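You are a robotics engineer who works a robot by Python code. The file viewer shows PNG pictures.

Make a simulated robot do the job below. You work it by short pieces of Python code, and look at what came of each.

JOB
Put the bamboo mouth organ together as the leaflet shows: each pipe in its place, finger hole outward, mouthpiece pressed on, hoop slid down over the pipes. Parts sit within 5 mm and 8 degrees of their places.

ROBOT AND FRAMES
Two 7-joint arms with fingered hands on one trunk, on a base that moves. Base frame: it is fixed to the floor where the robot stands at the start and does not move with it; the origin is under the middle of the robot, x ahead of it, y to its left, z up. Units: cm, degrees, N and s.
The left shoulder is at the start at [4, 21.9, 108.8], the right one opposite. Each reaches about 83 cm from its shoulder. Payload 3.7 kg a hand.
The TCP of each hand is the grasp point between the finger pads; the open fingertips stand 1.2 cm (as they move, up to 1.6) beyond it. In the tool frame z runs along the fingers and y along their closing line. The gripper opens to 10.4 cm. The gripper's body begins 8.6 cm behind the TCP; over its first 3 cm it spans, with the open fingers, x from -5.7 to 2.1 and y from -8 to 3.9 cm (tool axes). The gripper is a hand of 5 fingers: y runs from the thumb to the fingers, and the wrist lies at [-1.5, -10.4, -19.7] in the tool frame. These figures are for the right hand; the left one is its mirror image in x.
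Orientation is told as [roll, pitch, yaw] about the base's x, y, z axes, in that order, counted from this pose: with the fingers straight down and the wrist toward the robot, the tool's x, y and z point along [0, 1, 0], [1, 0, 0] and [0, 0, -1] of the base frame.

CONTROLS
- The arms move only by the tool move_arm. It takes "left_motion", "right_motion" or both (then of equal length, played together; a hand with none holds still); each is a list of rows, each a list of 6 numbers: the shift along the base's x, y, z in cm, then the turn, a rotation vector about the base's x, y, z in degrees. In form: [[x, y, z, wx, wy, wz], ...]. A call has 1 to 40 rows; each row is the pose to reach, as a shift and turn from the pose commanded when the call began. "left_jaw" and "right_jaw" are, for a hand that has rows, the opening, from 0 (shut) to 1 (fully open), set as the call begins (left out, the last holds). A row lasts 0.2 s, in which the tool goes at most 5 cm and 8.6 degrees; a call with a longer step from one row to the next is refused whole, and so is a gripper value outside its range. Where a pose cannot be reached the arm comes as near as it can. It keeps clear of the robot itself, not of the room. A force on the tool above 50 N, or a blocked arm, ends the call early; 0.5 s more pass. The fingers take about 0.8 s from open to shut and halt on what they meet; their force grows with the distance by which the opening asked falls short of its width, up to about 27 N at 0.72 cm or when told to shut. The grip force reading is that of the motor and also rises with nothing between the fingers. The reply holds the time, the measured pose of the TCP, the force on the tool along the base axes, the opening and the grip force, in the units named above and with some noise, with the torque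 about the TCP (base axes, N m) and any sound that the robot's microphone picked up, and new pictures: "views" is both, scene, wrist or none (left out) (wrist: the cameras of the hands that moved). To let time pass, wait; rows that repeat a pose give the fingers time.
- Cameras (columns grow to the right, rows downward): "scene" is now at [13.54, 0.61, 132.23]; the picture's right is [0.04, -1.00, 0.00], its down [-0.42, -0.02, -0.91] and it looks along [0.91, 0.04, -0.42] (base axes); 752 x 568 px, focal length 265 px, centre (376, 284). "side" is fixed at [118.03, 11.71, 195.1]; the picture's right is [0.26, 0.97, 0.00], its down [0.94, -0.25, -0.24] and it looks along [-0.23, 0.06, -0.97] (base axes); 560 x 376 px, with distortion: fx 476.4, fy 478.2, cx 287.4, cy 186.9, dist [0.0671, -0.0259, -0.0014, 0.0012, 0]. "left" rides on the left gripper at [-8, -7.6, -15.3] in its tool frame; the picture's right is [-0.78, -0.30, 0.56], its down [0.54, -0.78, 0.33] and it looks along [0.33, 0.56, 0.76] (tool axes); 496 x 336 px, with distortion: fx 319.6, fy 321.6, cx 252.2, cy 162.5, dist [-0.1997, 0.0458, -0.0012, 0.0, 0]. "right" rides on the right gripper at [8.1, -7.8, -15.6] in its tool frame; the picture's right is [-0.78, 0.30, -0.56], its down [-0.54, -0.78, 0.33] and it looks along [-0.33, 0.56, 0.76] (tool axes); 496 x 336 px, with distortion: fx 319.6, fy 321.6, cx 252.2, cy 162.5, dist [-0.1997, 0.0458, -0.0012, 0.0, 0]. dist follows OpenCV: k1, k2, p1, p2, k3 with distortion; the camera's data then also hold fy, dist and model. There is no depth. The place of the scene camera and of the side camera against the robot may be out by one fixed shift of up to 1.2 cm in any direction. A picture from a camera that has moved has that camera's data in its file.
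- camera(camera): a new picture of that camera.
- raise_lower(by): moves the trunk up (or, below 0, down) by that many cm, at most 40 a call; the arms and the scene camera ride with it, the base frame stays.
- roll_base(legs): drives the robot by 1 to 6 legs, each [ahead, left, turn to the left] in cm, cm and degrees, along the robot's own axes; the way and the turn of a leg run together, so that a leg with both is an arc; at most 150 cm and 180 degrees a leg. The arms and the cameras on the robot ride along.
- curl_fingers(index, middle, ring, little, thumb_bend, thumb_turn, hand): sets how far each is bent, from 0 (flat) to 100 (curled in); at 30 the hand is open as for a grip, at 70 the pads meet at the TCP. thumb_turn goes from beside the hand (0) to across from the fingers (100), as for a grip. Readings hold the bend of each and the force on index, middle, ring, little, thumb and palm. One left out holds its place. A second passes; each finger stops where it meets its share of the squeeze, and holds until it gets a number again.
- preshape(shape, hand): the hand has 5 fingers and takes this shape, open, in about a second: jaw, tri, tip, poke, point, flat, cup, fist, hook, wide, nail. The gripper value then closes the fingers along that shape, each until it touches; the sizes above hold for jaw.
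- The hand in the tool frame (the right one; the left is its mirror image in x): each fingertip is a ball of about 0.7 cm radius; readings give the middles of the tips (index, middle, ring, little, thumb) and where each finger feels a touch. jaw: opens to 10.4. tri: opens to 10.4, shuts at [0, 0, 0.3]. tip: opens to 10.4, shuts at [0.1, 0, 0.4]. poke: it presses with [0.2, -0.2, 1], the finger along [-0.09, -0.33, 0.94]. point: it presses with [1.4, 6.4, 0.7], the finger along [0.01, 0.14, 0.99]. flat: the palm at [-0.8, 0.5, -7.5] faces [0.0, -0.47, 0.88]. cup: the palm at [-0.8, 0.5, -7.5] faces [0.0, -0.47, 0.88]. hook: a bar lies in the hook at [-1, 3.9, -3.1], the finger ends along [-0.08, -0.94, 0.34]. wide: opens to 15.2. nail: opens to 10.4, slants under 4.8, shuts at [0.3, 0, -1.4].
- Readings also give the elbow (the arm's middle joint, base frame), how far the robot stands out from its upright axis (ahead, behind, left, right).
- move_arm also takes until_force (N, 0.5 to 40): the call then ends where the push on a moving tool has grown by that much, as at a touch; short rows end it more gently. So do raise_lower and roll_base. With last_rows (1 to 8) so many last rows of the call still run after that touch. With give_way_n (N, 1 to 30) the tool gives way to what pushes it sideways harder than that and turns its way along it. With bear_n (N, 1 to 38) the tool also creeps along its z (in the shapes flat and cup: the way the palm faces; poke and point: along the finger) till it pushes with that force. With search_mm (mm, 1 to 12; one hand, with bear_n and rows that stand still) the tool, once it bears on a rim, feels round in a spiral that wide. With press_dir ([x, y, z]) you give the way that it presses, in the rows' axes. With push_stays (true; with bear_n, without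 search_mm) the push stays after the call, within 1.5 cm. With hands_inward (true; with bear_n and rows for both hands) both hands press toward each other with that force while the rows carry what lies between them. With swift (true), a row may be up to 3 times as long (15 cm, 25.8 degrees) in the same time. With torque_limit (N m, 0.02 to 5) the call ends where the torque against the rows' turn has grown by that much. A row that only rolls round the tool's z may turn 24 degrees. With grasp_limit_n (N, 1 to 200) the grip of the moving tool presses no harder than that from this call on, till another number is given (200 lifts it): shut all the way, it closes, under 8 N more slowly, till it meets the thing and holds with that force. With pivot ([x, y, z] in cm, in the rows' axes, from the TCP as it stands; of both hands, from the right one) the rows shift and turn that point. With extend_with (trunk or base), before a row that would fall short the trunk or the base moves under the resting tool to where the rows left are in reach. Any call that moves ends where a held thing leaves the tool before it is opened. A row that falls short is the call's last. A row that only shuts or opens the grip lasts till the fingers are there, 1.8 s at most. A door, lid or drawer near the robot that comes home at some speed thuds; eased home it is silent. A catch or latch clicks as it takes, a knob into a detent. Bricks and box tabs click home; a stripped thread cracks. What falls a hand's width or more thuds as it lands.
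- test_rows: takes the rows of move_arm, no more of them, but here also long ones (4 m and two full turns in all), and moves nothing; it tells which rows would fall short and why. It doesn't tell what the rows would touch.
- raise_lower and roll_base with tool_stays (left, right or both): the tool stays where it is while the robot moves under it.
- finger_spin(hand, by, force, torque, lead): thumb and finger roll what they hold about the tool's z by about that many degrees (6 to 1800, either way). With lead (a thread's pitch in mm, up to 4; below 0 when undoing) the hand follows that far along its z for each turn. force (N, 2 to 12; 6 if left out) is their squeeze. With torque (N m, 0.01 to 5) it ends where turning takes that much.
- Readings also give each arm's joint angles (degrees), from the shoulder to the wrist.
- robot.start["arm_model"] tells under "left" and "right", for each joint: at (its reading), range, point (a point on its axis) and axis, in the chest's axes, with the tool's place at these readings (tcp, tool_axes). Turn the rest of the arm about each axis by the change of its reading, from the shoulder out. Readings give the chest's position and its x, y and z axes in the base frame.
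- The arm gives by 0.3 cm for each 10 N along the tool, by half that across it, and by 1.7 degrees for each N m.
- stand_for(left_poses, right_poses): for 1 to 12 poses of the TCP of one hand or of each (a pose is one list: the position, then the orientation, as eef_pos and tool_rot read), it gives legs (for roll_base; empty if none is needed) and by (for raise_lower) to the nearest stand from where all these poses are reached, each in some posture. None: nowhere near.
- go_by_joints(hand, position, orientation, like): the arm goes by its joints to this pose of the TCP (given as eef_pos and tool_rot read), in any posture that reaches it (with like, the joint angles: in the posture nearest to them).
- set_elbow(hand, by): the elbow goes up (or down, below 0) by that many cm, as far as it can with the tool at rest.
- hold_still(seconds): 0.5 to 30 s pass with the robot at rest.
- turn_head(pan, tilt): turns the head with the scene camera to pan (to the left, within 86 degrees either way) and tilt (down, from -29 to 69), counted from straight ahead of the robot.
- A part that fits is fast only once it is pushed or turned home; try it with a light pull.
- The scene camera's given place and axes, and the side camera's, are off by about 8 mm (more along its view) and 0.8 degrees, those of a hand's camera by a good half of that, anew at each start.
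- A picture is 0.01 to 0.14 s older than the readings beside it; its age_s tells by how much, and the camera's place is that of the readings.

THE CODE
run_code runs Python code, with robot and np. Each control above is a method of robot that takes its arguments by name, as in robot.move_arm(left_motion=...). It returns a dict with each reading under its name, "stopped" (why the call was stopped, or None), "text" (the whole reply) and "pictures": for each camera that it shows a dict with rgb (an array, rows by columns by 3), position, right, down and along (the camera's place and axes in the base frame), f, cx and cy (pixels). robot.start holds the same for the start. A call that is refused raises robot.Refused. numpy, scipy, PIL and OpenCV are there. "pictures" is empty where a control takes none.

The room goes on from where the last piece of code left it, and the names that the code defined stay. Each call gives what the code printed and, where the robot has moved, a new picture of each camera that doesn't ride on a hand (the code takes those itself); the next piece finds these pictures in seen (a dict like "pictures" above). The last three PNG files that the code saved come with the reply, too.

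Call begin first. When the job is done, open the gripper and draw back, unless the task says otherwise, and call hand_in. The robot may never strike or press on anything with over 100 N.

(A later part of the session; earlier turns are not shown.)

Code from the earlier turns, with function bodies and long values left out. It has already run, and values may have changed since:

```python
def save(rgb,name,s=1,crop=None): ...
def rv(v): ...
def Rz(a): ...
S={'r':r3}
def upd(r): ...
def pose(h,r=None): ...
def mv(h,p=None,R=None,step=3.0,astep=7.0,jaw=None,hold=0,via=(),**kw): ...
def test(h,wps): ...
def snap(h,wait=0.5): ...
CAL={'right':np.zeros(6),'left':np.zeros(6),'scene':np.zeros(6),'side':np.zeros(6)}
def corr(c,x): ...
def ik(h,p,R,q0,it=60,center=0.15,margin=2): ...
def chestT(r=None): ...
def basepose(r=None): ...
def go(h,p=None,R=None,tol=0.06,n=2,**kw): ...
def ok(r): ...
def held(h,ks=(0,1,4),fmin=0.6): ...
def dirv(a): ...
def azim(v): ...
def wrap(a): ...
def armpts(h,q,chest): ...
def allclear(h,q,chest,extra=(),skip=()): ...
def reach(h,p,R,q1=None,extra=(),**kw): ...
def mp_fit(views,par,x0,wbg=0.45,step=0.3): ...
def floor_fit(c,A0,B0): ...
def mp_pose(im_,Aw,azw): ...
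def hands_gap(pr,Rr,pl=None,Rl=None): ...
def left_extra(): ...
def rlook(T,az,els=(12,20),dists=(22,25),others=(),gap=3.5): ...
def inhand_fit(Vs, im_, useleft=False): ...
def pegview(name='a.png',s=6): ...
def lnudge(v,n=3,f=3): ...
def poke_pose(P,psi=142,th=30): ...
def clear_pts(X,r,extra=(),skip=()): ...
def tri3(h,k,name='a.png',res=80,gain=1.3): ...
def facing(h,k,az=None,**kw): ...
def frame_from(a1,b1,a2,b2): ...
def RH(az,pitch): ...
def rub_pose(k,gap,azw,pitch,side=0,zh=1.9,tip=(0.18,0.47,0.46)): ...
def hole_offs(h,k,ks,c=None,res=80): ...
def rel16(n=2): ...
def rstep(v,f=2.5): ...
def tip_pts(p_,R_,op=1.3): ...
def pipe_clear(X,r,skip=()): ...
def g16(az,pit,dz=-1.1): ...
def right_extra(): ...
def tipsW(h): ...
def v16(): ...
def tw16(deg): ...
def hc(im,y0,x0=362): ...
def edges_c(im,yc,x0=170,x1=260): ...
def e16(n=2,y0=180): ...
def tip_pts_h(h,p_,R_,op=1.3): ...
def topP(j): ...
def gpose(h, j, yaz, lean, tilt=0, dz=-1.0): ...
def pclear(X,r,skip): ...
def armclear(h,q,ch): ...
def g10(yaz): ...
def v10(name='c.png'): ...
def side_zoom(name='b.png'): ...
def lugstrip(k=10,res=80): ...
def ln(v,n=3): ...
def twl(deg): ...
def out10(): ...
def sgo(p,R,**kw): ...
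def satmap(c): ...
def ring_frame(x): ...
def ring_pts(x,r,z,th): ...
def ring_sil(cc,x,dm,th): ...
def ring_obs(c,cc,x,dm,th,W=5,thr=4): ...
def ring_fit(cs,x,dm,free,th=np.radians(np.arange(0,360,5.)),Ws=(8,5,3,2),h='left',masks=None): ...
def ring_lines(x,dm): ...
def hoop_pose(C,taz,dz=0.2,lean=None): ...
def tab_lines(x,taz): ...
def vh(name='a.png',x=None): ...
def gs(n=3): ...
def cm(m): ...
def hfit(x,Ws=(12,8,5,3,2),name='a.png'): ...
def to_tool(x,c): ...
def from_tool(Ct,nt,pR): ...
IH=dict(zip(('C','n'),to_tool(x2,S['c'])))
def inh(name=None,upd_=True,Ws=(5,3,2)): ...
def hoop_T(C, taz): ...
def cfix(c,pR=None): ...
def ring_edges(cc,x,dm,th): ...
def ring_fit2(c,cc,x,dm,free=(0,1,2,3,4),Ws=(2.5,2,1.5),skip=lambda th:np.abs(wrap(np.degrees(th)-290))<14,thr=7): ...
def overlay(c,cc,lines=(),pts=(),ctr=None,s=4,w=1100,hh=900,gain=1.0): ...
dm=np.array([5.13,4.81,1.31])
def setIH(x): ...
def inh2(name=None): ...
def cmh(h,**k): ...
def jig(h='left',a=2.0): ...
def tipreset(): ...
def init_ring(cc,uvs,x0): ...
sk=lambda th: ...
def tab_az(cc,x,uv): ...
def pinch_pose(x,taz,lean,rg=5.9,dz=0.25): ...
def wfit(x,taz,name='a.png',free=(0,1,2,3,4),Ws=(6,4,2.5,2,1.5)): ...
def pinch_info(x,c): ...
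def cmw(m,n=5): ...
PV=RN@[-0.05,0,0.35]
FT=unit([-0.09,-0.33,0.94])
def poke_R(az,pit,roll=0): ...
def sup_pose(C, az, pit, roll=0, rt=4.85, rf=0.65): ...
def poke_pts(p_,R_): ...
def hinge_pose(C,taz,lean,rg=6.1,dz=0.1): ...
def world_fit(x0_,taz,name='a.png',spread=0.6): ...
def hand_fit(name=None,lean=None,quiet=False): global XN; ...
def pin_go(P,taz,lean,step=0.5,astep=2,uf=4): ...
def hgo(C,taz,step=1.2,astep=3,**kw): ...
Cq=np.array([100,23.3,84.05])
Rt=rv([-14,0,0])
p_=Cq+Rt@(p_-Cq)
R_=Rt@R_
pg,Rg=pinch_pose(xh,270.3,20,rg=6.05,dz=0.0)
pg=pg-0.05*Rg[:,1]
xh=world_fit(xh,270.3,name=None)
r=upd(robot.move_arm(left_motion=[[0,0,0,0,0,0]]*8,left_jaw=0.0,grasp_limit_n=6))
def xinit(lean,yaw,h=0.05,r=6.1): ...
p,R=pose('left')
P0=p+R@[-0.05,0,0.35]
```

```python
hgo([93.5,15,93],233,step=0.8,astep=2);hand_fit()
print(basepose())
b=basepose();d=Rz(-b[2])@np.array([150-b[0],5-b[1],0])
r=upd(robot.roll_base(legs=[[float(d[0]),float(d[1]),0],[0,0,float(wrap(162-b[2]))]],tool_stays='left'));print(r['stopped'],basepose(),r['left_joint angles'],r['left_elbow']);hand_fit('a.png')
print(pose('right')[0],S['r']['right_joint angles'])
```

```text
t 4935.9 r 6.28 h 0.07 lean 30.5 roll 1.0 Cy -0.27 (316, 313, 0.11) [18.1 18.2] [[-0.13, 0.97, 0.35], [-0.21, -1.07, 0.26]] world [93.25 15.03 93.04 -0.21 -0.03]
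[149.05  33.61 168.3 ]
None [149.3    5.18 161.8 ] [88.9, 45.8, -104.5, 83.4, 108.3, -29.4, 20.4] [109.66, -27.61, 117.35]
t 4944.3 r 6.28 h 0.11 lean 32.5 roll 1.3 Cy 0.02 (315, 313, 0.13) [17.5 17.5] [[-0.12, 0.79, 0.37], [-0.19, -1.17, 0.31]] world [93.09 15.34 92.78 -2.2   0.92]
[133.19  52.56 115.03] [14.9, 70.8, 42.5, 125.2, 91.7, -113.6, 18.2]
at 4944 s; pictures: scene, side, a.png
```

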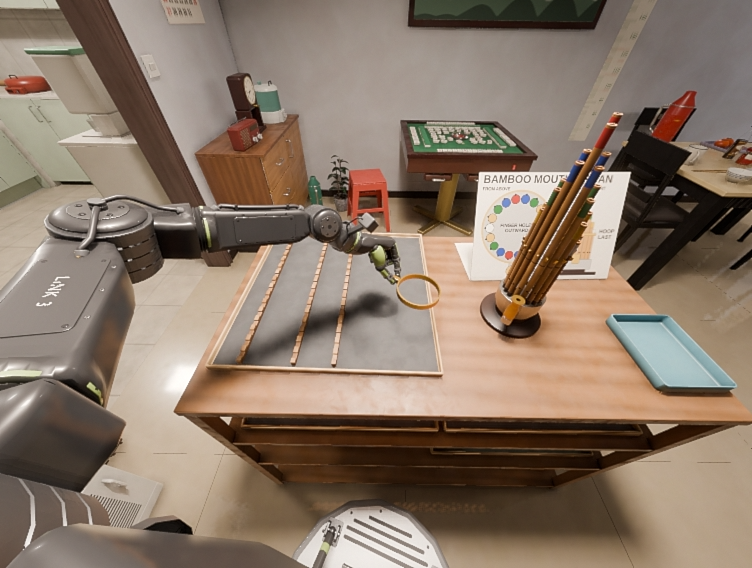

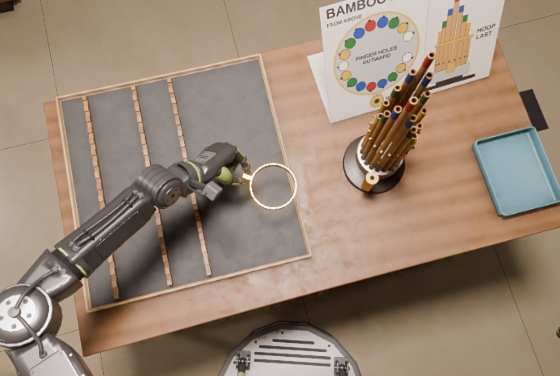

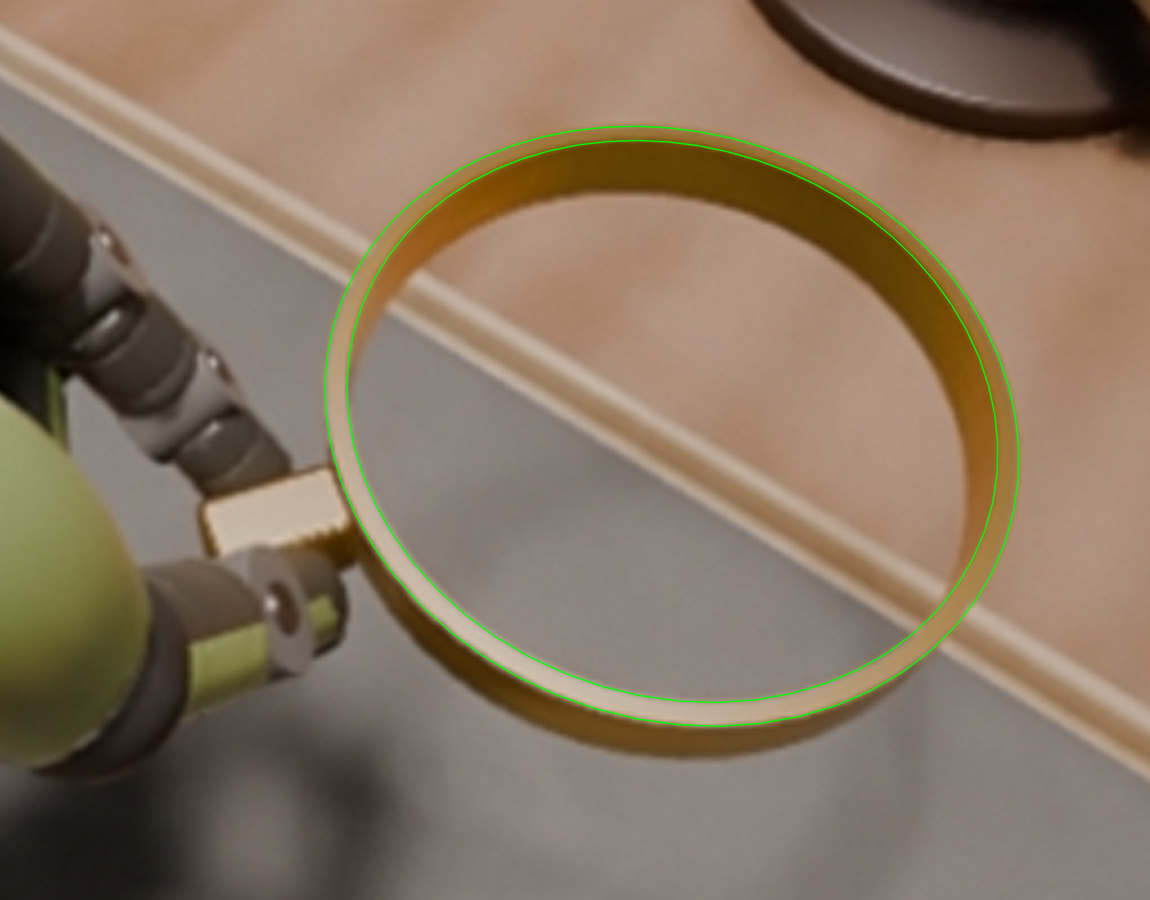

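```python
r=upd(robot.raise_lower(by=float(103-S['r']['chest position'][2]),tool_stays='left'));print(r['stopped'],r['chest position'],r['left_joint angles'],r['left_elbow']);hand_fit()
hgo([93,15.5,97],232.6,step=0.8,astep=2);hand_fit()
def hoop_now(): return from_tool(IH['C'],IH['n'],S['c']['tcp'])
Cn=hoop_now()[:3];SP,SR=30,10
ps,Rs=sup_pose(Cn,52.6,SP,SR,rt=4.3);pre=ps+5*dirv(52.6)+[0,0,-1]
o,A=chestT();q,e,mg=ik('right',A.T@(pre-o),A.T@Rs,[70,25,-30,95,70,-80,20],it=70);print(q.round(),e,mg,armpts('right',q,(o,A))[0][[2,6]].round())
th_=np.radians(np.arange(0,361,30.));HS=ring_pts(np.r_[Cn,0,0],5.0,0,th_);HS=[(a,b) for a,b in zip(HS[:-1],HS[1:])]
ex=left_extra()[:-1]+HS
print(allclear('right',q,(o,A),ex))
assert reach('right',pre,Rs,q,ex,tol=0.3);print(S['r']['right_joint angles'],S['r']['right_elbow'])
hand_fit('a.png');c=snap('right');save(c['rgb'],'b.png',2)
```

```text
None [149.35, 4.8, 102.9] [105.0, 46.6, -100.8, 84.1, 112.8, -45.5, 26.1] [110.68, -28.11, 108.65]
t 4947.7 r 6.28 h 0.10 lean 33.3 roll -1.2 Cy -0.32 (310, 310, 0.11) [17.6 17.7] [[-0.12, 0.91, 0.35], [0.01, -1.13, 0.29]] world [93.41 15.1  92.52 -1.58  3.32]
t 4949.9 r 6.27 h 0.09 lean 33.7 roll -1.2 Cy -0.31 (306, 302, 0.13) [17.6 17.6] [[-0.12, 0.91, 0.35], [0.01, -1.13, 0.29]] world [92.93 15.51 97.07 -0.33  0.16]
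[ 37.   6. -35. 123.  -7. -90. 102.] 2.7147730273286703e-06 20.906260710687647 [[134.  35.  79.]
 [120.  23. 102.]]
{'pipes': np.float64(3.401459802904641), 'chest': np.float64(7.284244325221873), 'leaflet': np.float64(24.78718433981244), 'table': np.float64(6.058317645712158)}
joint path clearance -0.3 every row is in reach
joint path clearance 1.2 every row is in reach
joint path clearance 0.1 every row is in reach
joint path clearance 1.8 every row is in reach
[48.6, 18.1, -47.6, 123.9, 1.8, -91.2, 120.4] [132.47, 42.32, 84.07]
t 4956.4 r 6.20 h 0.15 lean 35.1 roll -2.3 Cy -0.45 (309, 307, 0.11) [17.2 17.2] [[-0.11, 0.97, 0.42], [0.1, -1.18, 0.33]] world [93.02 15.12 96.75 -0.69  1.86]
at 4957 s; pictures: scene, side, a.png, b.png
```

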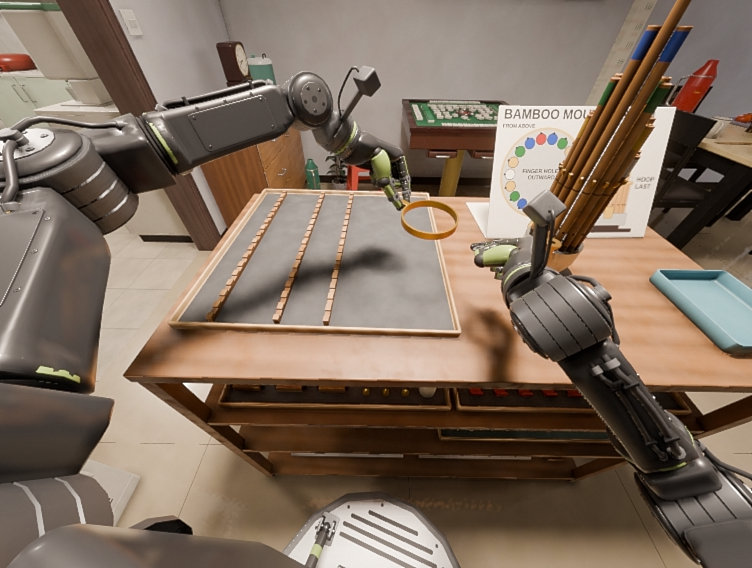

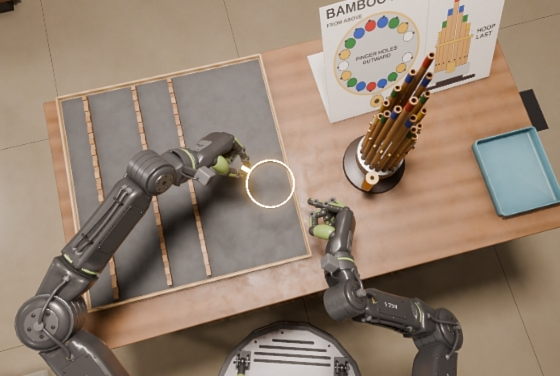

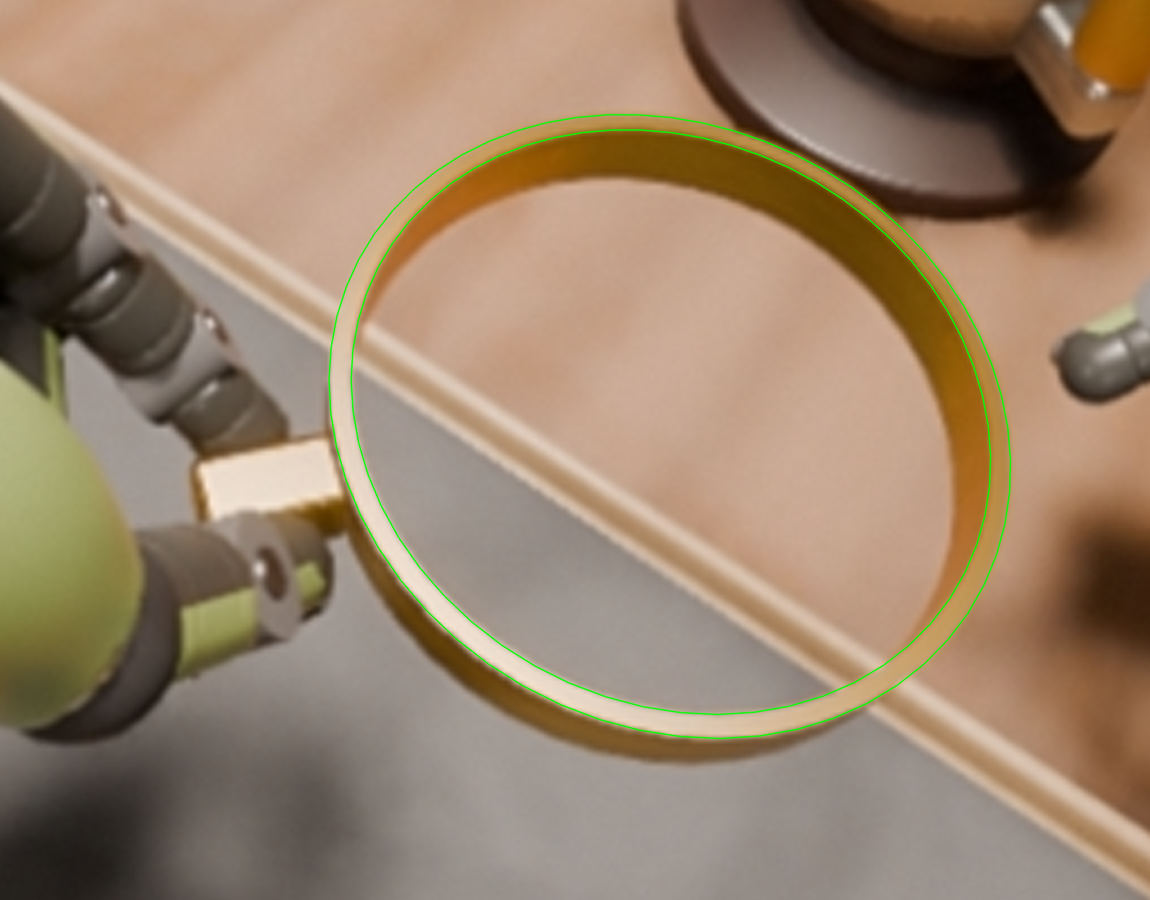

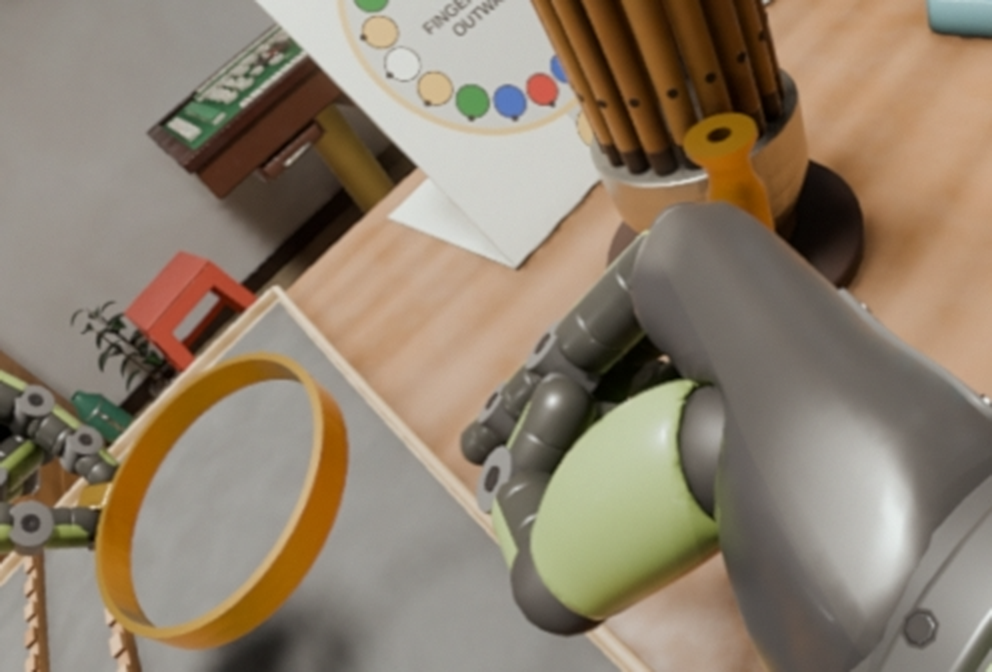

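```python
Cn=hoop_now()[:3];x=hoop_now();print(x)
ps,Rs=sup_pose(Cn,52.6,SP,SR,rt=4.3);tg=ps+[0,0,-1.2]
assert test('right',[(tg,Rs)])['text'].startswith('every')
r=go('right',tg,Rs,step=0.6,until_force=2,tol=0.15);print(r['stopped'],r['right_finger forces'])
def ftip(): return tipsW('right')[0]
def fline():
    p,R=pose('right');t=ftip();return np.array([t,t-3*(R@FT)])
def vboth(name='a.png',s=4):
    hand_fit();cl=S['c'];x=hoop_now();L=ring_lines(x,dm)[1::2]+[fline()]
    a=overlay(cl,corr(cl,CAL['left']),L,[ftip()],ctr=x[:3]+4*dirv(52.6),s=s,w=700,hh=700)
    cr=snap('right');S['cr']=cr;b=overlay(cr,corr(cr,CAL['right']),L,[ftip()],ctr=x[:3]+2*dirv(52.6),s=s,w=700,hh=700)
    save(np.hstack([a,b]),name);v=ftip()-x[:3];print('tip rel: radial %.2f lateral %.2f z %.2f'%(v@dirv(52.6),v@dirv(142.6),v[2]),'ff',S['r']['right_finger forces'][0],S['r'].get('right_touch'),'Fz L/R',S['r']['left_mean force'][2],S['r']['right_mean force'][2])
vboth()
```

```text
[93.02 15.12 96.75 -0.69  1.86]
None [0.1, 0.1, 0.1, 0.1, 0.1, 0.0]
t 4961.6 r 6.32 h 0.06 lean 35.3 roll 2.6 Cy 0.49 (310, 300, 0.16) [17.9 17.9] [[-0.11, 0.97, 0.42], [-0.21, -1.21, 0.28]] world [92.31 15.73 96.79 -3.59 -2.09]
tip rel: radial 3.89 lateral -1.60 z -2.80 ff 0.0 None Fz L/R -0.75 -0.5
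at 4962 s; pictures: scene, side, a.png
```

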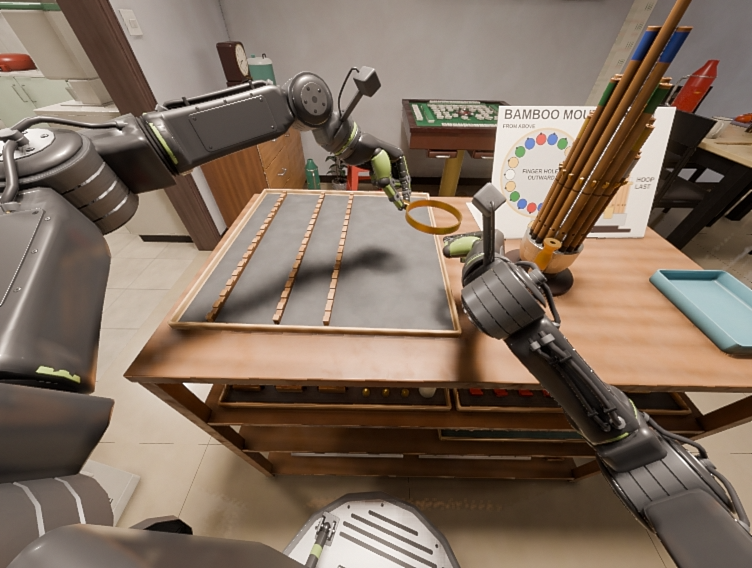

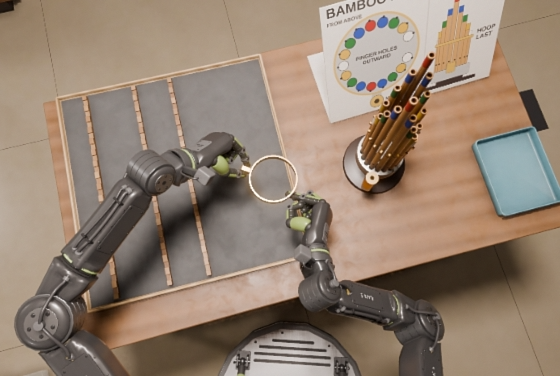

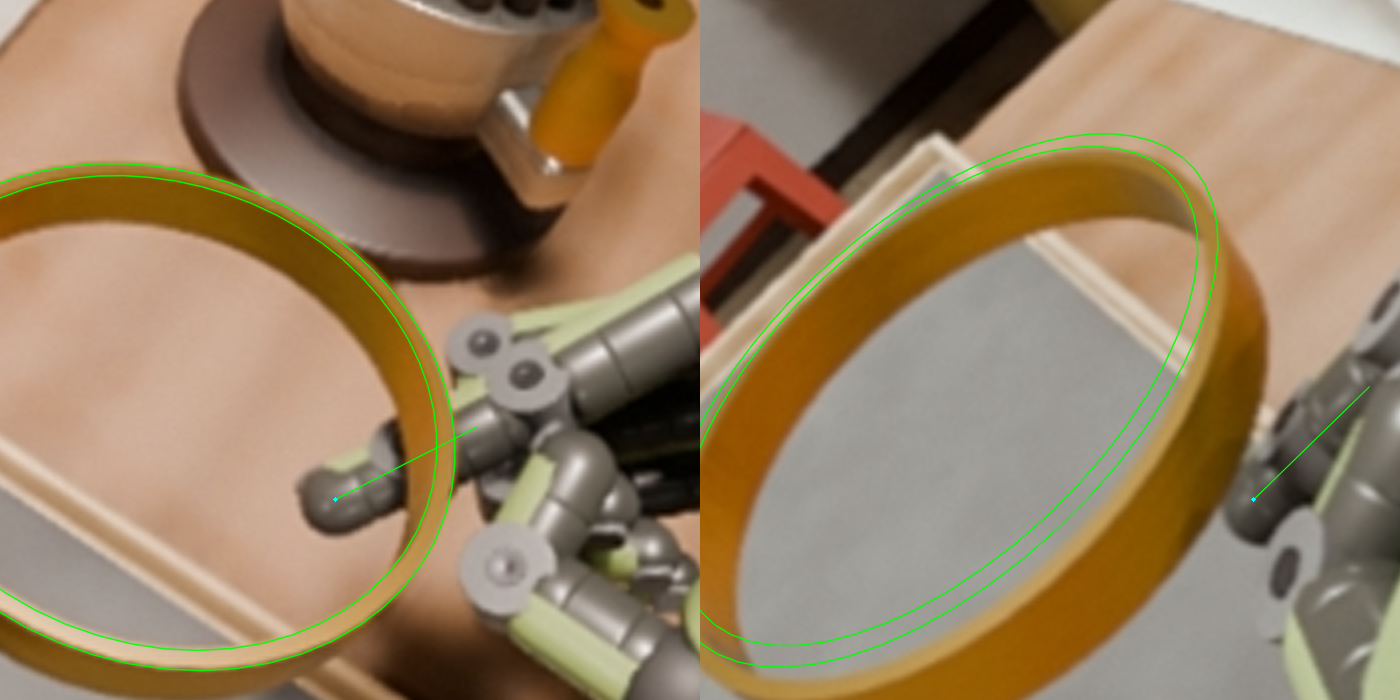

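```python
def rn(v,n=3,uf=2.5): return upd(robot.move_arm(right_motion=[[float(x*min(1,(i+1)/n)) for x in v]+[0,0,0] for i in range(n+1)],until_force=uf))
def pinW(): p,R=pose('left');return p+R@[-0.05,0,0.35]
print(pinW(),azim(pose('left')[1][:,0]))
v=ftip()-pinW();lat=v@dirv(142.6);rad=v@dirv(52.6);print(rad,lat,v[2])
rn(-lat*dirv(142.6)+(6.28+4.4-rad)*dirv(52.6));hand_fit();l0=S['hf']['lean']
for i in range(6):
    rn([0,0,0.4],2);hand_fit()
    if S['hf']['lean']<l0-3.5: break
vboth()
```

```text
[89.15 10.27 97.09] 236.39415374710944
10.150215206387488 -0.7918035543861595 -3.096325147667315
t 4963.9 r 6.25 h 0.09 lean 36.1 roll 0.8 Cy -0.01 (308, 303, 0.13) [17.9 17.9] [[-0.11, 0.97, 0.42], [-0.11, -1.2, 0.29]] world [92.69 15.39 96.71 -3.25 -0.21]
t 4965.4 r 6.30 h 0.57 lean 38.1 roll -4.9 Cy -1.06 (217, 184, 0.24) [17.9 18. ] [[-0.11, 0.97, 0.42], [0.27, -1.06, 0.25]] world [93.51 14.72 95.94 -1.67  5.64]
t 4966.7 r 6.17 h 0.15 lean 35.9 roll -3.9 Cy -0.88 (302, 298, 0.12) [17.  17.1] [[-0.11, 0.97, 0.42], [0.13, -1.21, 0.28]] world [93.32 14.78 96.64 -0.47  3.56]
t 4968.3 r 6.27 h 0.10 lean 34.9 roll 2.2 Cy -0.18 (303, 296, 0.13) [17.1 17. ] [[-0.11, 0.97, 0.42], [-0.08, -1.16, 0.27]] world [92.84 15.33 96.85 -3.08 -1.99]
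t 4969.8 r 6.28 h 0.06 lean 32.9 roll 3.7 Cy 0.06 (315, 310, 0.13) [17.6 17.6] [[-0.11, 0.97, 0.42], [-0.15, -1.16, 0.31]] world [92.65 15.47 97.09 -2.29 -4.36]
t 4971.0 r 6.27 h 0.08 lean 30.7 roll 2.7 Cy 0.04 (314, 311, 0.12) [16.9 17. ] [[-0.11, 0.97, 0.42], [-0.15, -1.16, 0.31]] world [92.64 15.45 97.31  0.06 -4.8 ]
t 4971.6 r 6.27 h 0.08 lean 30.8 roll 2.7 Cy 0.04 (312, 310, 0.13) [17.  16.9] [[-0.11, 0.97, 0.42], [-0.15, -1.16, 0.31]] world [92.64 15.45 97.31  0.02 -4.79]
tip rel: radial 4.68 lateral -0.17 z -1.49 ff 0.5 [[1.01, 0.34, -0.69], None, None, None, None] Fz L/R -0.08 -0.25
at 4972 s; pictures: scene, side, a.png
```

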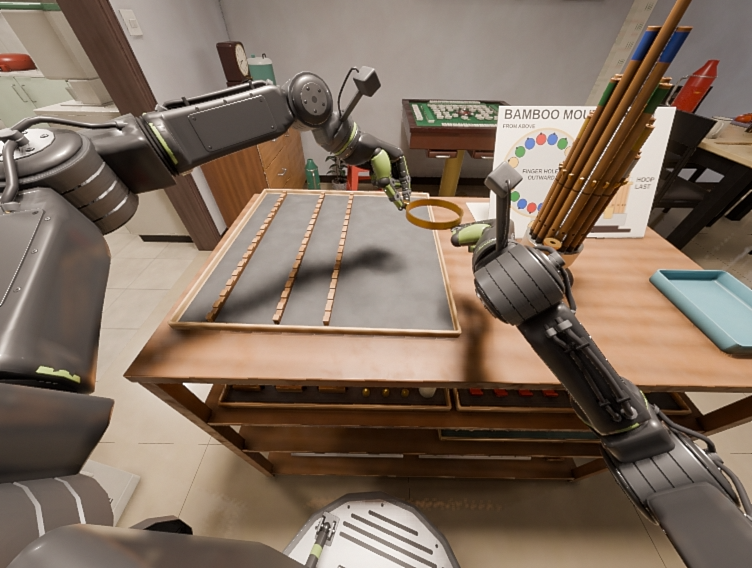

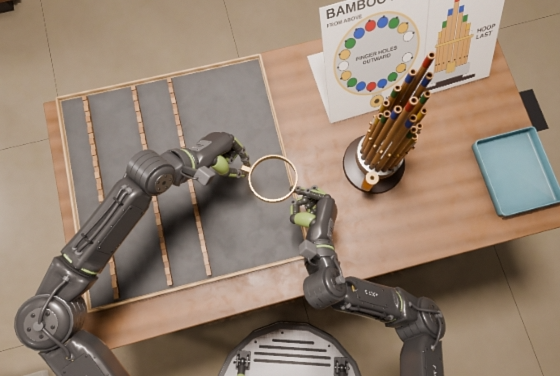

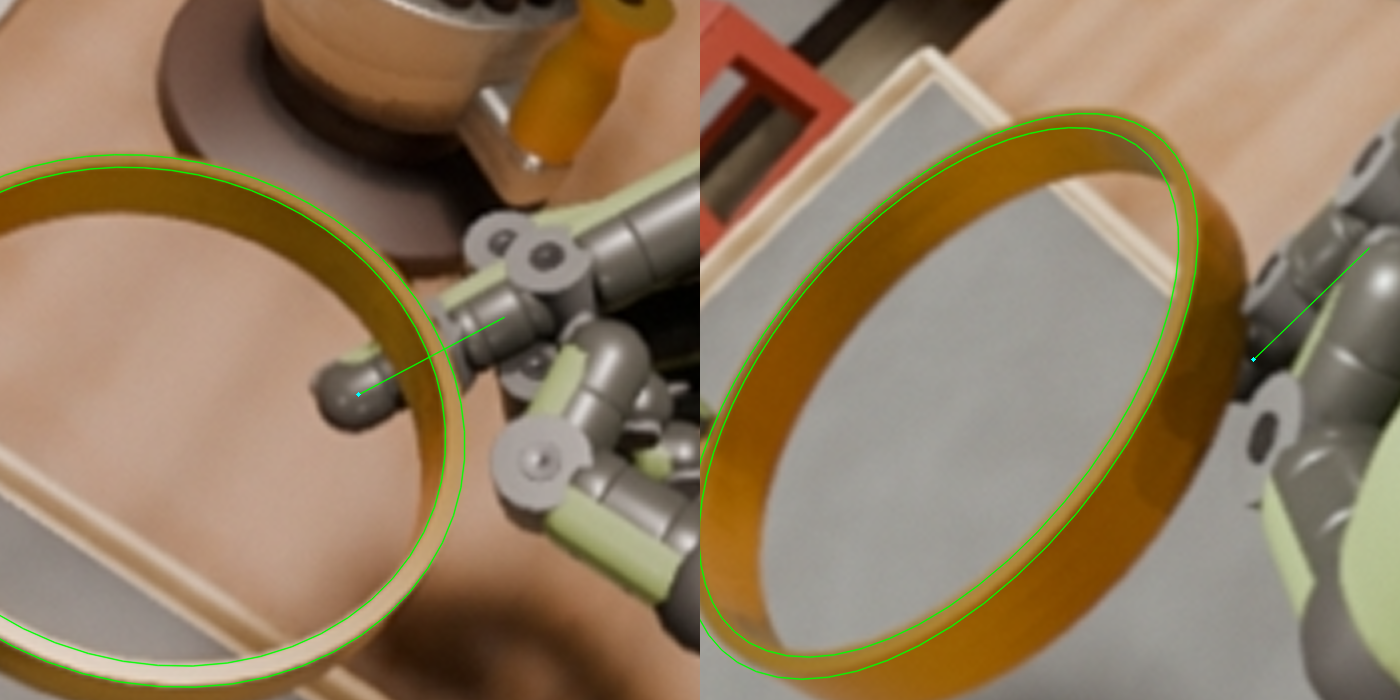

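```python
upd(robot.move_arm(left_motion=[[0,0,0,0,0,0]]*5,left_jaw=0.0,grasp_limit_n=8));hand_fit()
for i in range(4):
    upd(robot.move_arm(left_motion=[[0,0,0,0,0,0]]*4));hand_fit()
for dz in (2,2,-2,-2):
    upd(robot.raise_lower(by=dz));hand_fit()
vboth()
```

```text
t 4974.7 r 6.23 h 0.08 lean 30.1 roll -1.2 Cy -0.24 (297, 295, 0.13) [8.5 8.4] [[-0.11, 0.97, 0.42], [0.02, -1.32, 0.35]] world [92.92 15.47 97.5   2.77 -1.9 ]
t 4976.5 r 6.25 h 0.06 lean 29.4 roll -1.4 Cy -0.51 (296, 293, 0.13) [8.2 8.3] [[-0.19, 0.91, 0.34], [0.02, -1.32, 0.35]] world [93.12 15.32 97.6   3.54 -2.12]
t 4978.3 r 6.26 h 0.05 lean 30.0 roll -1.2 Cy -0.30 (297, 294, 0.13) [8.3 8. ] [[-0.19, 0.91, 0.34], [0.02, -1.32, 0.35]] world [92.97 15.46 97.54  2.86 -1.96]
t 4980.1 r 6.27 h 0.04 lean 30.3 roll -0.4 Cy -0.26 (299, 294, 0.12) [8.  8.1] [[-0.19, 0.91, 0.34], [-0.08, -1.26, 0.37]] world [92.94 15.48 97.53  2.16 -2.48]
t 4981.7 r 6.28 h 0.04 lean 30.6 roll -0.2 Cy -0.19 (295, 291, 0.14) [8.1 8.1] [[-0.19, 0.91, 0.34], [-0.08, -1.26, 0.37]] world [92.89 15.54 97.5   1.88 -2.44]
t 4983.1 r 6.28 h 0.06 lean 29.8 roll -0.3 Cy -0.28 (300, 292, 0.12) [8.1 8.1] [[-0.19, 0.91, 0.34], [-0.08, -1.26, 0.37]] world [92.92 15.5  99.5   2.58 -2.8 ]
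t 4984.6 r 6.30 h 0.03 lean 30.1 roll 0.4 Cy -0.18 (303, 299, 0.14) [8.1 8.2] [[-0.19, 0.91, 0.34], [-0.08, -1.26, 0.37]] world [ 92.72  15.57 101.51   1.91  -3.2 ]
t 4986.0 r 6.30 h 0.04 lean 30.7 roll 0.1 Cy -0.01 (299, 291, 0.13) [8.4 8.1] [[-0.19, 0.91, 0.34], [-0.08, -1.26, 0.37]] world [92.79 15.75 99.42  1.62 -2.62]
t 4987.5 r 6.28 h 0.03 lean 30.6 roll -0.0 Cy -0.06 (297, 289, 0.14) [8.2 8.2] [[-0.19, 0.91, 0.34], [-0.08, -1.26, 0.37]] world [92.7  15.74 97.44  1.73 -2.58]
t 4988.0 r 6.28 h 0.04 lean 30.5 roll -0.1 Cy -0.10 (298, 293, 0.13) [8.4 8.2] [[-0.19, 0.91, 0.34], [-0.08, -1.26, 0.37]] world [92.73 15.7  97.45  1.82 -2.61]
tip rel: radial 4.35 lateral -0.25 z -1.74 ff 0.7 [[0.46, 1.0, -1.71], None, None, None, None] Fz L/R -0.38 -0.57
at 4988 s; pictures: scene, side, a.png
```

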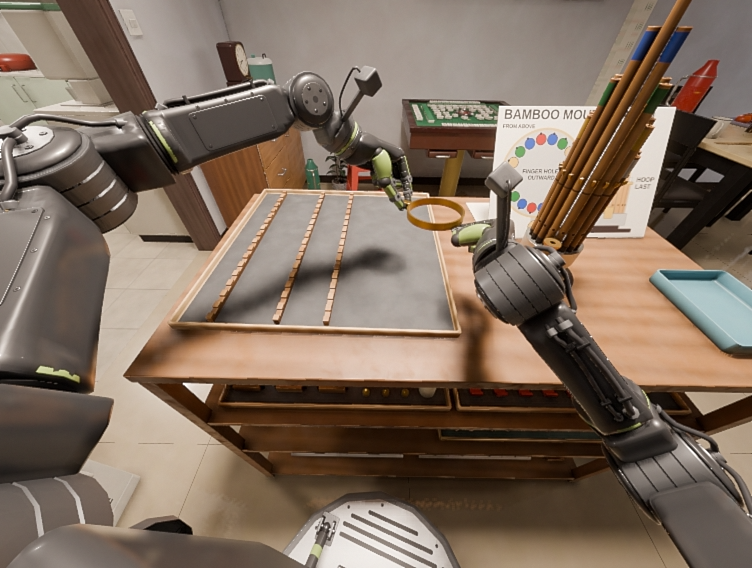

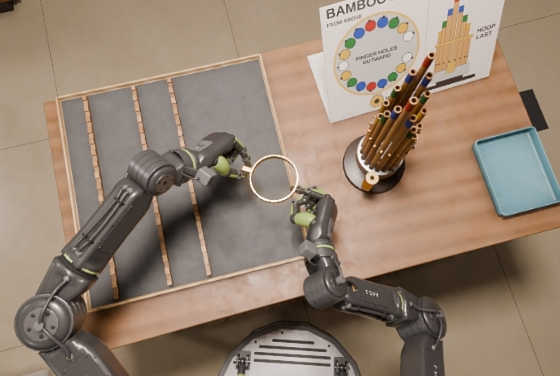

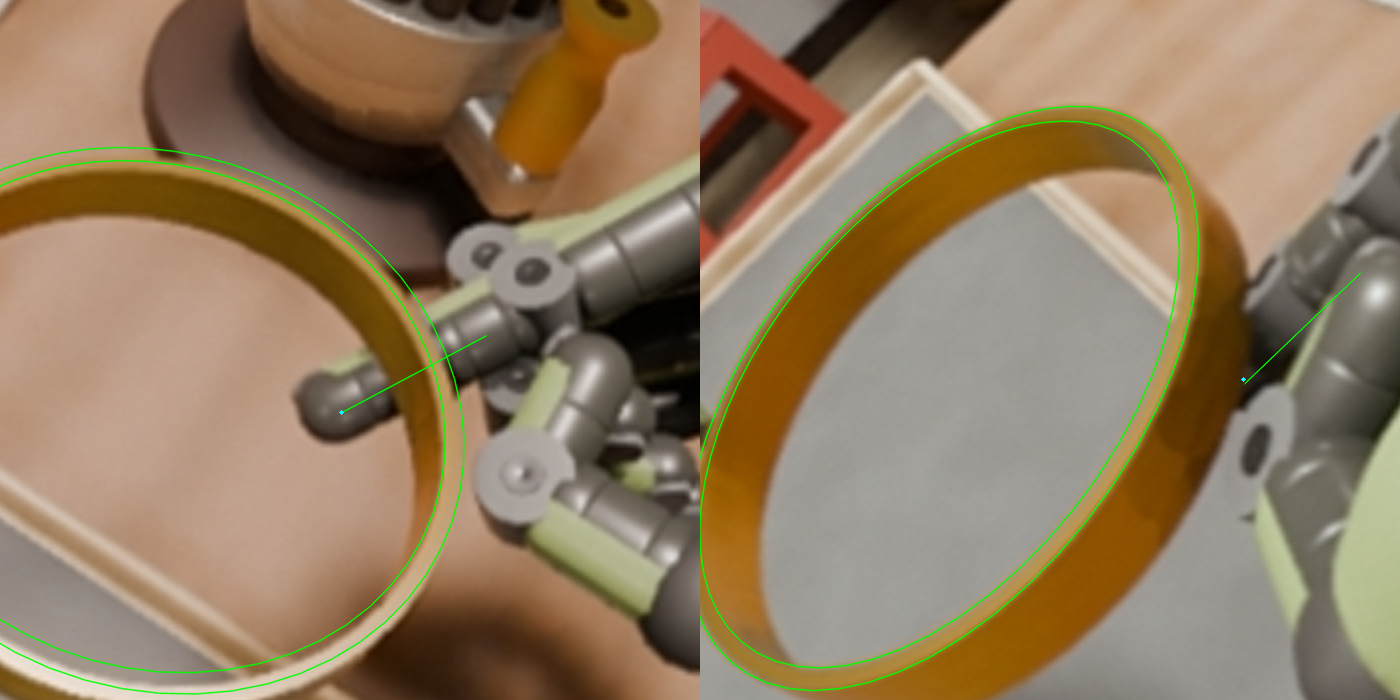

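```python
def samp(n=6,rows=True):
    o=[]
    for i in range(n):
        if rows: upd(robot.move_arm(right_motion=[[0,0,0,0,0,0]]*2))
        hand_fit(quiet=True);h=S['hf'];o.append([h['cy'],h['roll'],h['lean'],h['r'],h['h']])
    o=np.array(o);print('Cy',o[:,0].round(2),'roll',o[:,1].round(1),'lean',o[:,2].round(1),'r,h',o[-1,3:].round(2),np.array(S['r']['left_finger forces'])[[0,4]],S['r']['right_finger forces'][0])
samp(6,False);samp(6)
for lim in (5,12,8):
    upd(robot.move_arm(left_motion=[[0,0,0,0,0,0]]*5,left_jaw=0.0,grasp_limit_n=lim));print(lim);samp(7)
```

```text
Cy [ 0.13 -0.24 -0.32 -0.22 -0.21 -0.17] roll [ 0.3  0.  -0.1 -0.1 -0.1 -0.1] lean [31.2 30.1 29.8 30.1 30.1 30.2] r,h [6.27 0.05] [8.3 8.2] 0.8
Cy [-0.06 -0.06 -0.01 -0.06 -0.06 -0.08] roll [ 3.8  3.8  3.8  2.5  2.5 -0.4] lean [30.3 30.3 30.4 30.5 30.5 30.3] r,h [6.27 0.09] [8.1 7.8] 0.6
5
Cy [-0.08 -0.06 -0.06 -0.06 -0.01 -0.07 -0.05] roll [-0.9 -0.9 -0.9 -0.9  2.5  2.7  0.6] lean [30.1 30.2 30.2 30.2 30.3 30.1 30.4] r,h [6.25 0.09] [5.6 5.4] 0.7
12
Cy [-0.08 -0.04 -0.04 -0.1  -0.04 -0.1  -0.07] roll [1.5 1.4 1.4 1.4 1.4 1.4 1.4] lean [30.2 30.4 30.4 30.3 30.4 30.2 30.4] r,h [6.22 0.11] [11.6 11.6] 0.7
8
Cy [-0.07 -0.07 -0.07 -0.07 -0.07 -0.12 -0.04] roll [1.1 1.1 1.1 1.1 1.1 1.1 1.7] lean [30.3 30.3 30.3 30.4 30.4 30.1 30.4] r,h [6.24 0.11] [8.1 8. ] 0.7
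at 5025 s; pictures: scene, side
```

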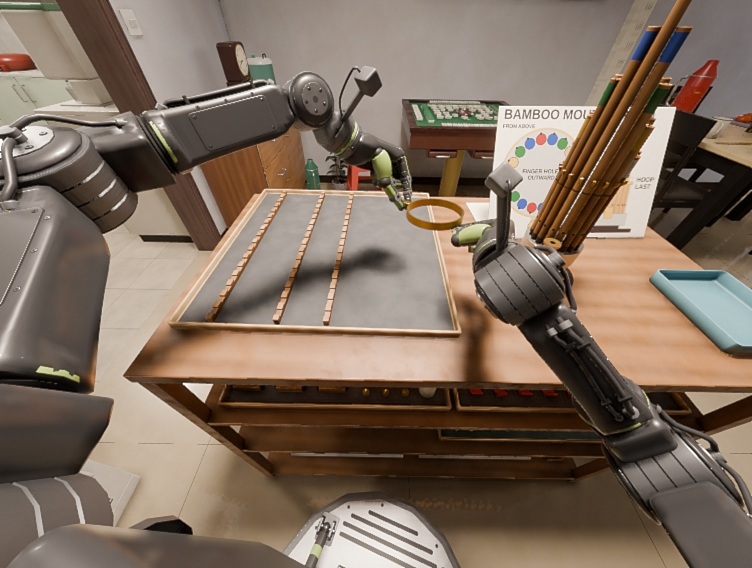

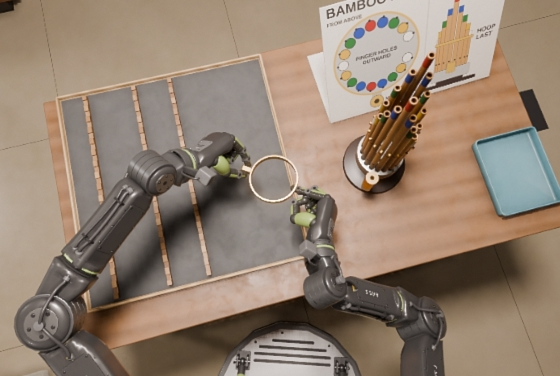

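```python
upd(robot.move_arm(left_motion=[[0,0,0,0,0,0]]*5,left_jaw=0.0,grasp_limit_n=12))
f=pose('right')[1]@FT;rn(-0.55*f+[0,0,-0.3],5)
def tilt_report():
    x=hoop_now();n=ring_frame(x)[1][:,2];a=np.degrees(-n@dirv(52.6));b=np.degrees(-n@dirv(142.6));print('centre',x[:3].round(2),'far side up %.1f, az142 side up %.1f'%(a,b));return a,b
vboth();tilt_report();samp(4)
def rows2(v,step,hold=1):
    v=np.array(v,float);n=max(2,int(np.ceil(np.linalg.norm(v)/step)));s_=(1-np.cos(np.pi*np.arange(1,n+1)/n))/2 if n>6 else np.arange(1,n+1)/n
    return [[float(x) for x in v*t]+[0,0,0] for t in s_]+[[float(x) for x in v]+[0,0,0]]*hold
for dz in (10,12,14):
    rr=rows2([0,0,dz],1.0);print(dz,robot.test_rows(left_motion=rr,right_motion=rr)['text'][:200])
```

```text
t 5027.9 r 6.25 h 0.09 lean 31.2 roll -1.0 Cy -0.39 (305, 302, 0.12) [11.9 11.9] [[-0.19, 0.94, 0.4], [0.03, -1.15, 0.25]] world [93.11 15.43 97.29  1.8  -1.42]
tip rel: radial 4.92 lateral 0.05 z -1.47 ff 0.4 [[1.01, 0.08, -0.41], None, None, None, None] Fz L/R -0.51 -0.16
centre [93.11 15.43 97.29] far side up 2.3, az142 side up -0.0
Cy [-0.31 -0.31 -0.31 -0.31] roll [-0.2 -0.3 -0.3 -0.2] lean [31.5 31.6 31.5 31.6] r,h [6.28 0.07] [11.9 11.9] 0.3
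10 every row is in reach
left fingertips at the last pose, as now bent (base frame): [[88.5, 11.1, 107.2], [87.0, 7.0, 111.9], [86.1, 5.4, 111.5], [85.5, 4.2, 111.4], [90.2, 9.8, 107.3]]
right fingertips
12 every row is in reach
left fingertips at the last pose, as now bent (base frame): [[88.5, 11.1, 109.2], [87.0, 7.0, 113.9], [86.1, 5.4, 113.5], [85.5, 4.2, 113.4], [90.2, 9.8, 109.3]]
right fingertips
14 every row is in reach
left fingertips at the last pose, as now bent (base frame): [[88.5, 11.1, 111.2], [87.0, 7.0, 115.9], [86.1, 5.4, 115.5], [85.5, 4.2, 115.4], [90.2, 9.8, 111.3]]
right fingertips
at 5033 s; pictures: scene, side, a.png
```

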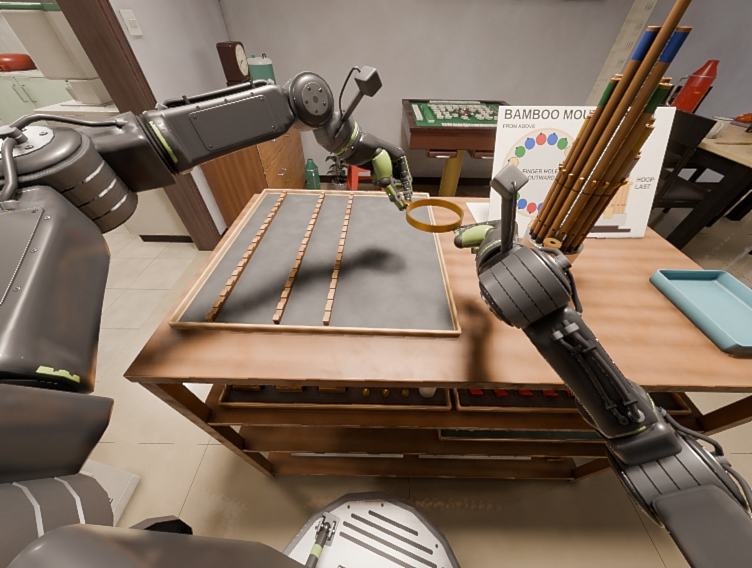

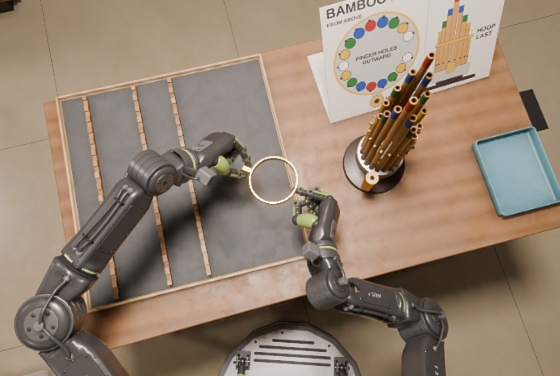

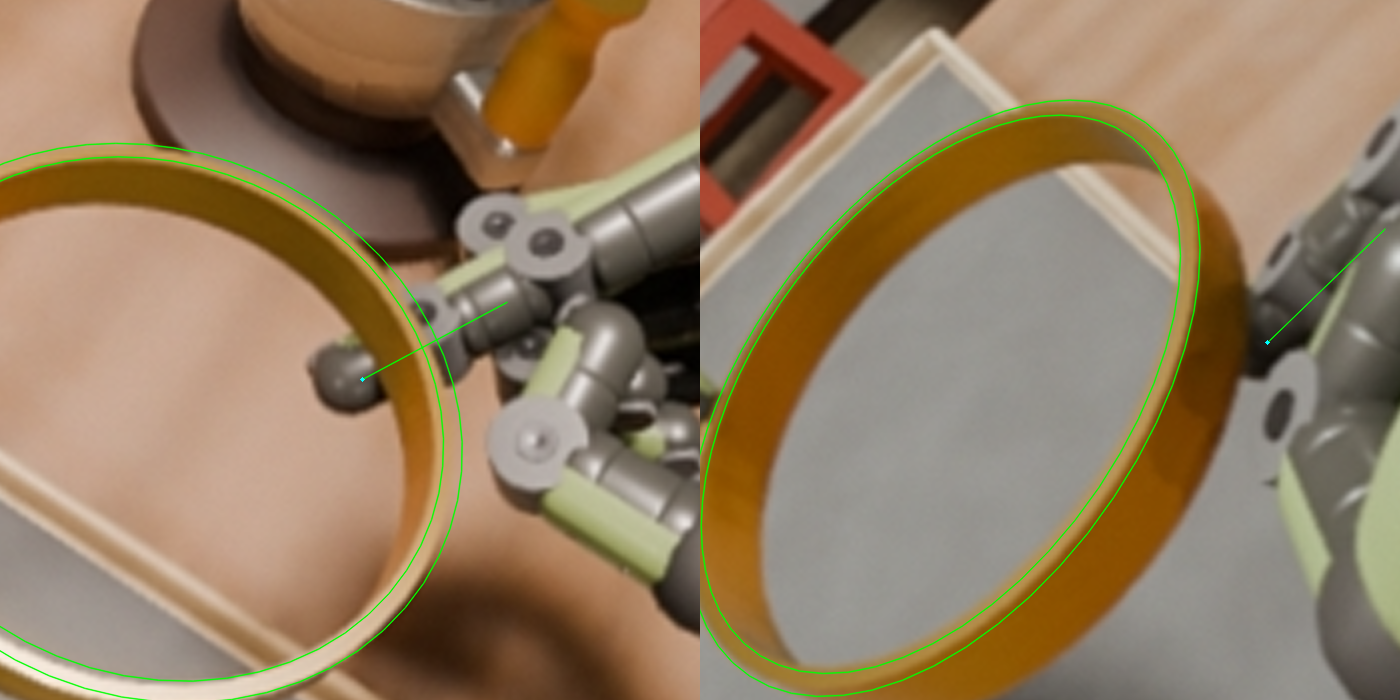

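```python
def move2(v,step=0.5,uf=None):
    rr=rows2(v,step);t=robot.test_rows(left_motion=rr,right_motion=rr)['text'];assert t.startswith('every'),t
    r=upd(robot.move_arm(left_motion=rr,right_motion=rr,**({} if uf is None else dict(until_force=uf))));assert not r['stopped'],r['stopped'];return r
def chk():
    hand_fit();h=S['hf'];x=hoop_now();v=ftip()-x[:3];a,b=tilt_report()
    print('   tip radial %.2f lateral %.2f z %.2f'%(v@dirv(52.6),v@dirv(142.6),v[2]),'ff',S['r']['right_finger forces'][0],'chest z',S['r']['chest position'][2])
    assert h['st'][1]>180 and abs(h['h'])<0.3 and 5.9<h['r']<6.55 and abs(a)<7 and v@dirv(52.6)<5.5 and abs(v@dirv(142.6))<1.5 and held('left',(0,4),7)
for dz in (4,5,5): move2([0,0,dz]);chk()
print(S['r']['left_joint angles'],S['r']['right_joint angles'],S['r']['left_elbow'],S['r']['right_elbow'])
vboth()
```

```text
t 5035.6 r 6.08 h -0.66 lean 34.4 roll 4.5 Cy 0.20 (240, 199, 0.26) [12.3 12.3] [[-0.19, 0.94, 0.4], [-0.33, -1.26, 0.3]] world [ 92.49  15.67 101.75  -3.97  -4.24]
centre [ 92.49  15.67 101.75] far side up -0.6, az142 side up -5.8
   tip radial 5.05 lateral -0.45 z -2.04 ff 0.2 chest z 102.84
Traceback (most recent call last):
  File "code543", line 8, in <module>
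    for dz in (4,5,5): move2([0,0,dz]);chk()
                                       ~~~^^
  File "code543", line 7, in chk
    assert h['st'][1]>180 and abs(h['h'])<0.3 and 5.9<h['r']<6.55 and abs(a)<7 and v@dirv(52.6)<5.5 and abs(v@dirv(142.6))<1.5 and held('left',(0,4),7)
           ^^^^^^^^^^^^^^^^^^^^^^^^^^^^^^^^^^^^^^^^^^^^^^^^^^^^^^^^^^^^^^^^^^^^^^^^^^^^^^^^^^^^^^^^^^^^^^^^^^^^^^^^^^^^^^^^^^^^^^^^^^^^^^^^^^^^^^^^^^^^
AssertionError
at 5036 s; pictures: scene, side
```

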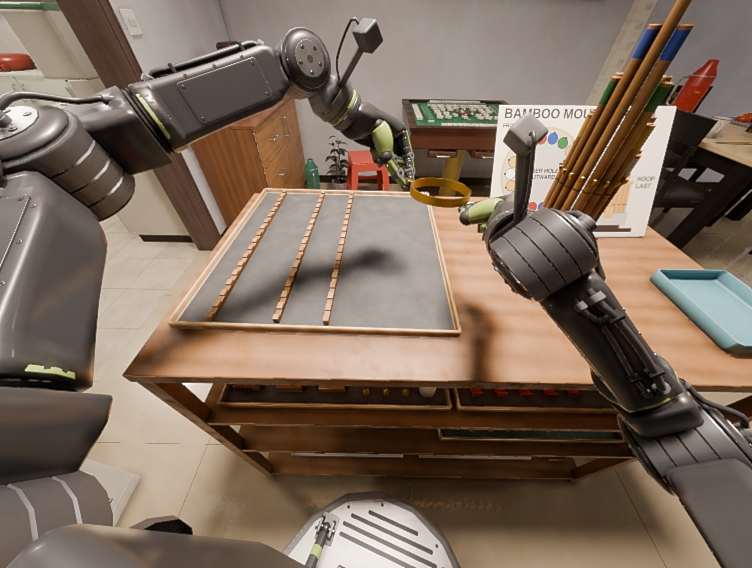

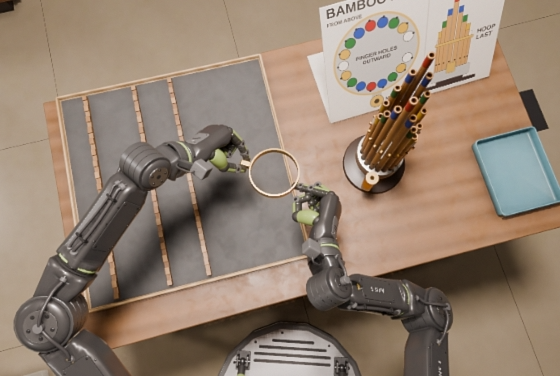

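```python
hand_fit(lean=32);vboth();tilt_report();samp(3,False);gs(1)
```

```text
t 5036.1 r 6.06 h -0.62 lean 34.2 roll 5.8 Cy 0.49 (227, 187, 0.24) [12.1 12.1] [[-0.07, 0.91, 0.48], [-0.33, -1.26, 0.3]] world [ 92.22  15.79 101.7   -4.53  -5.41]
t 5036.6 r 6.33 h 0.04 lean 32.3 roll 5.8 Cy 0.66 (302, 291, 0.15) [12.2 11.9] [[-0.07, 0.91, 0.48], [-0.33, -1.26, 0.3]] world [ 92.22  16.09 101.21  -2.99  -6.49]
tip rel: radial 4.83 lateral -0.99 z -1.44 ff 0.1 None Fz L/R -0.27 -0.04
centre [ 92.22  16.09 101.21] far side up 1.6, az142 side up -7.0
Cy [0.42 0.34 0.34] roll [4.2 3.4 3.3] lean [32.3 32.2 32.2] r,h [6.26 0.09] [12.3 12. ] 0.3
z 101.48 touch [[-0.13, 0.54, 0.35], [-0.06, -0.73, 0.33]] tips [[-0.07, 0.91, 0.48], [-0.05, -1.21, 0.36]] F [-0.11 -0.18 -0.08] ff [12.4  0.1  0.   0.  12.1  0. ]
at 5039 s; pictures: scene, side, a.png
```

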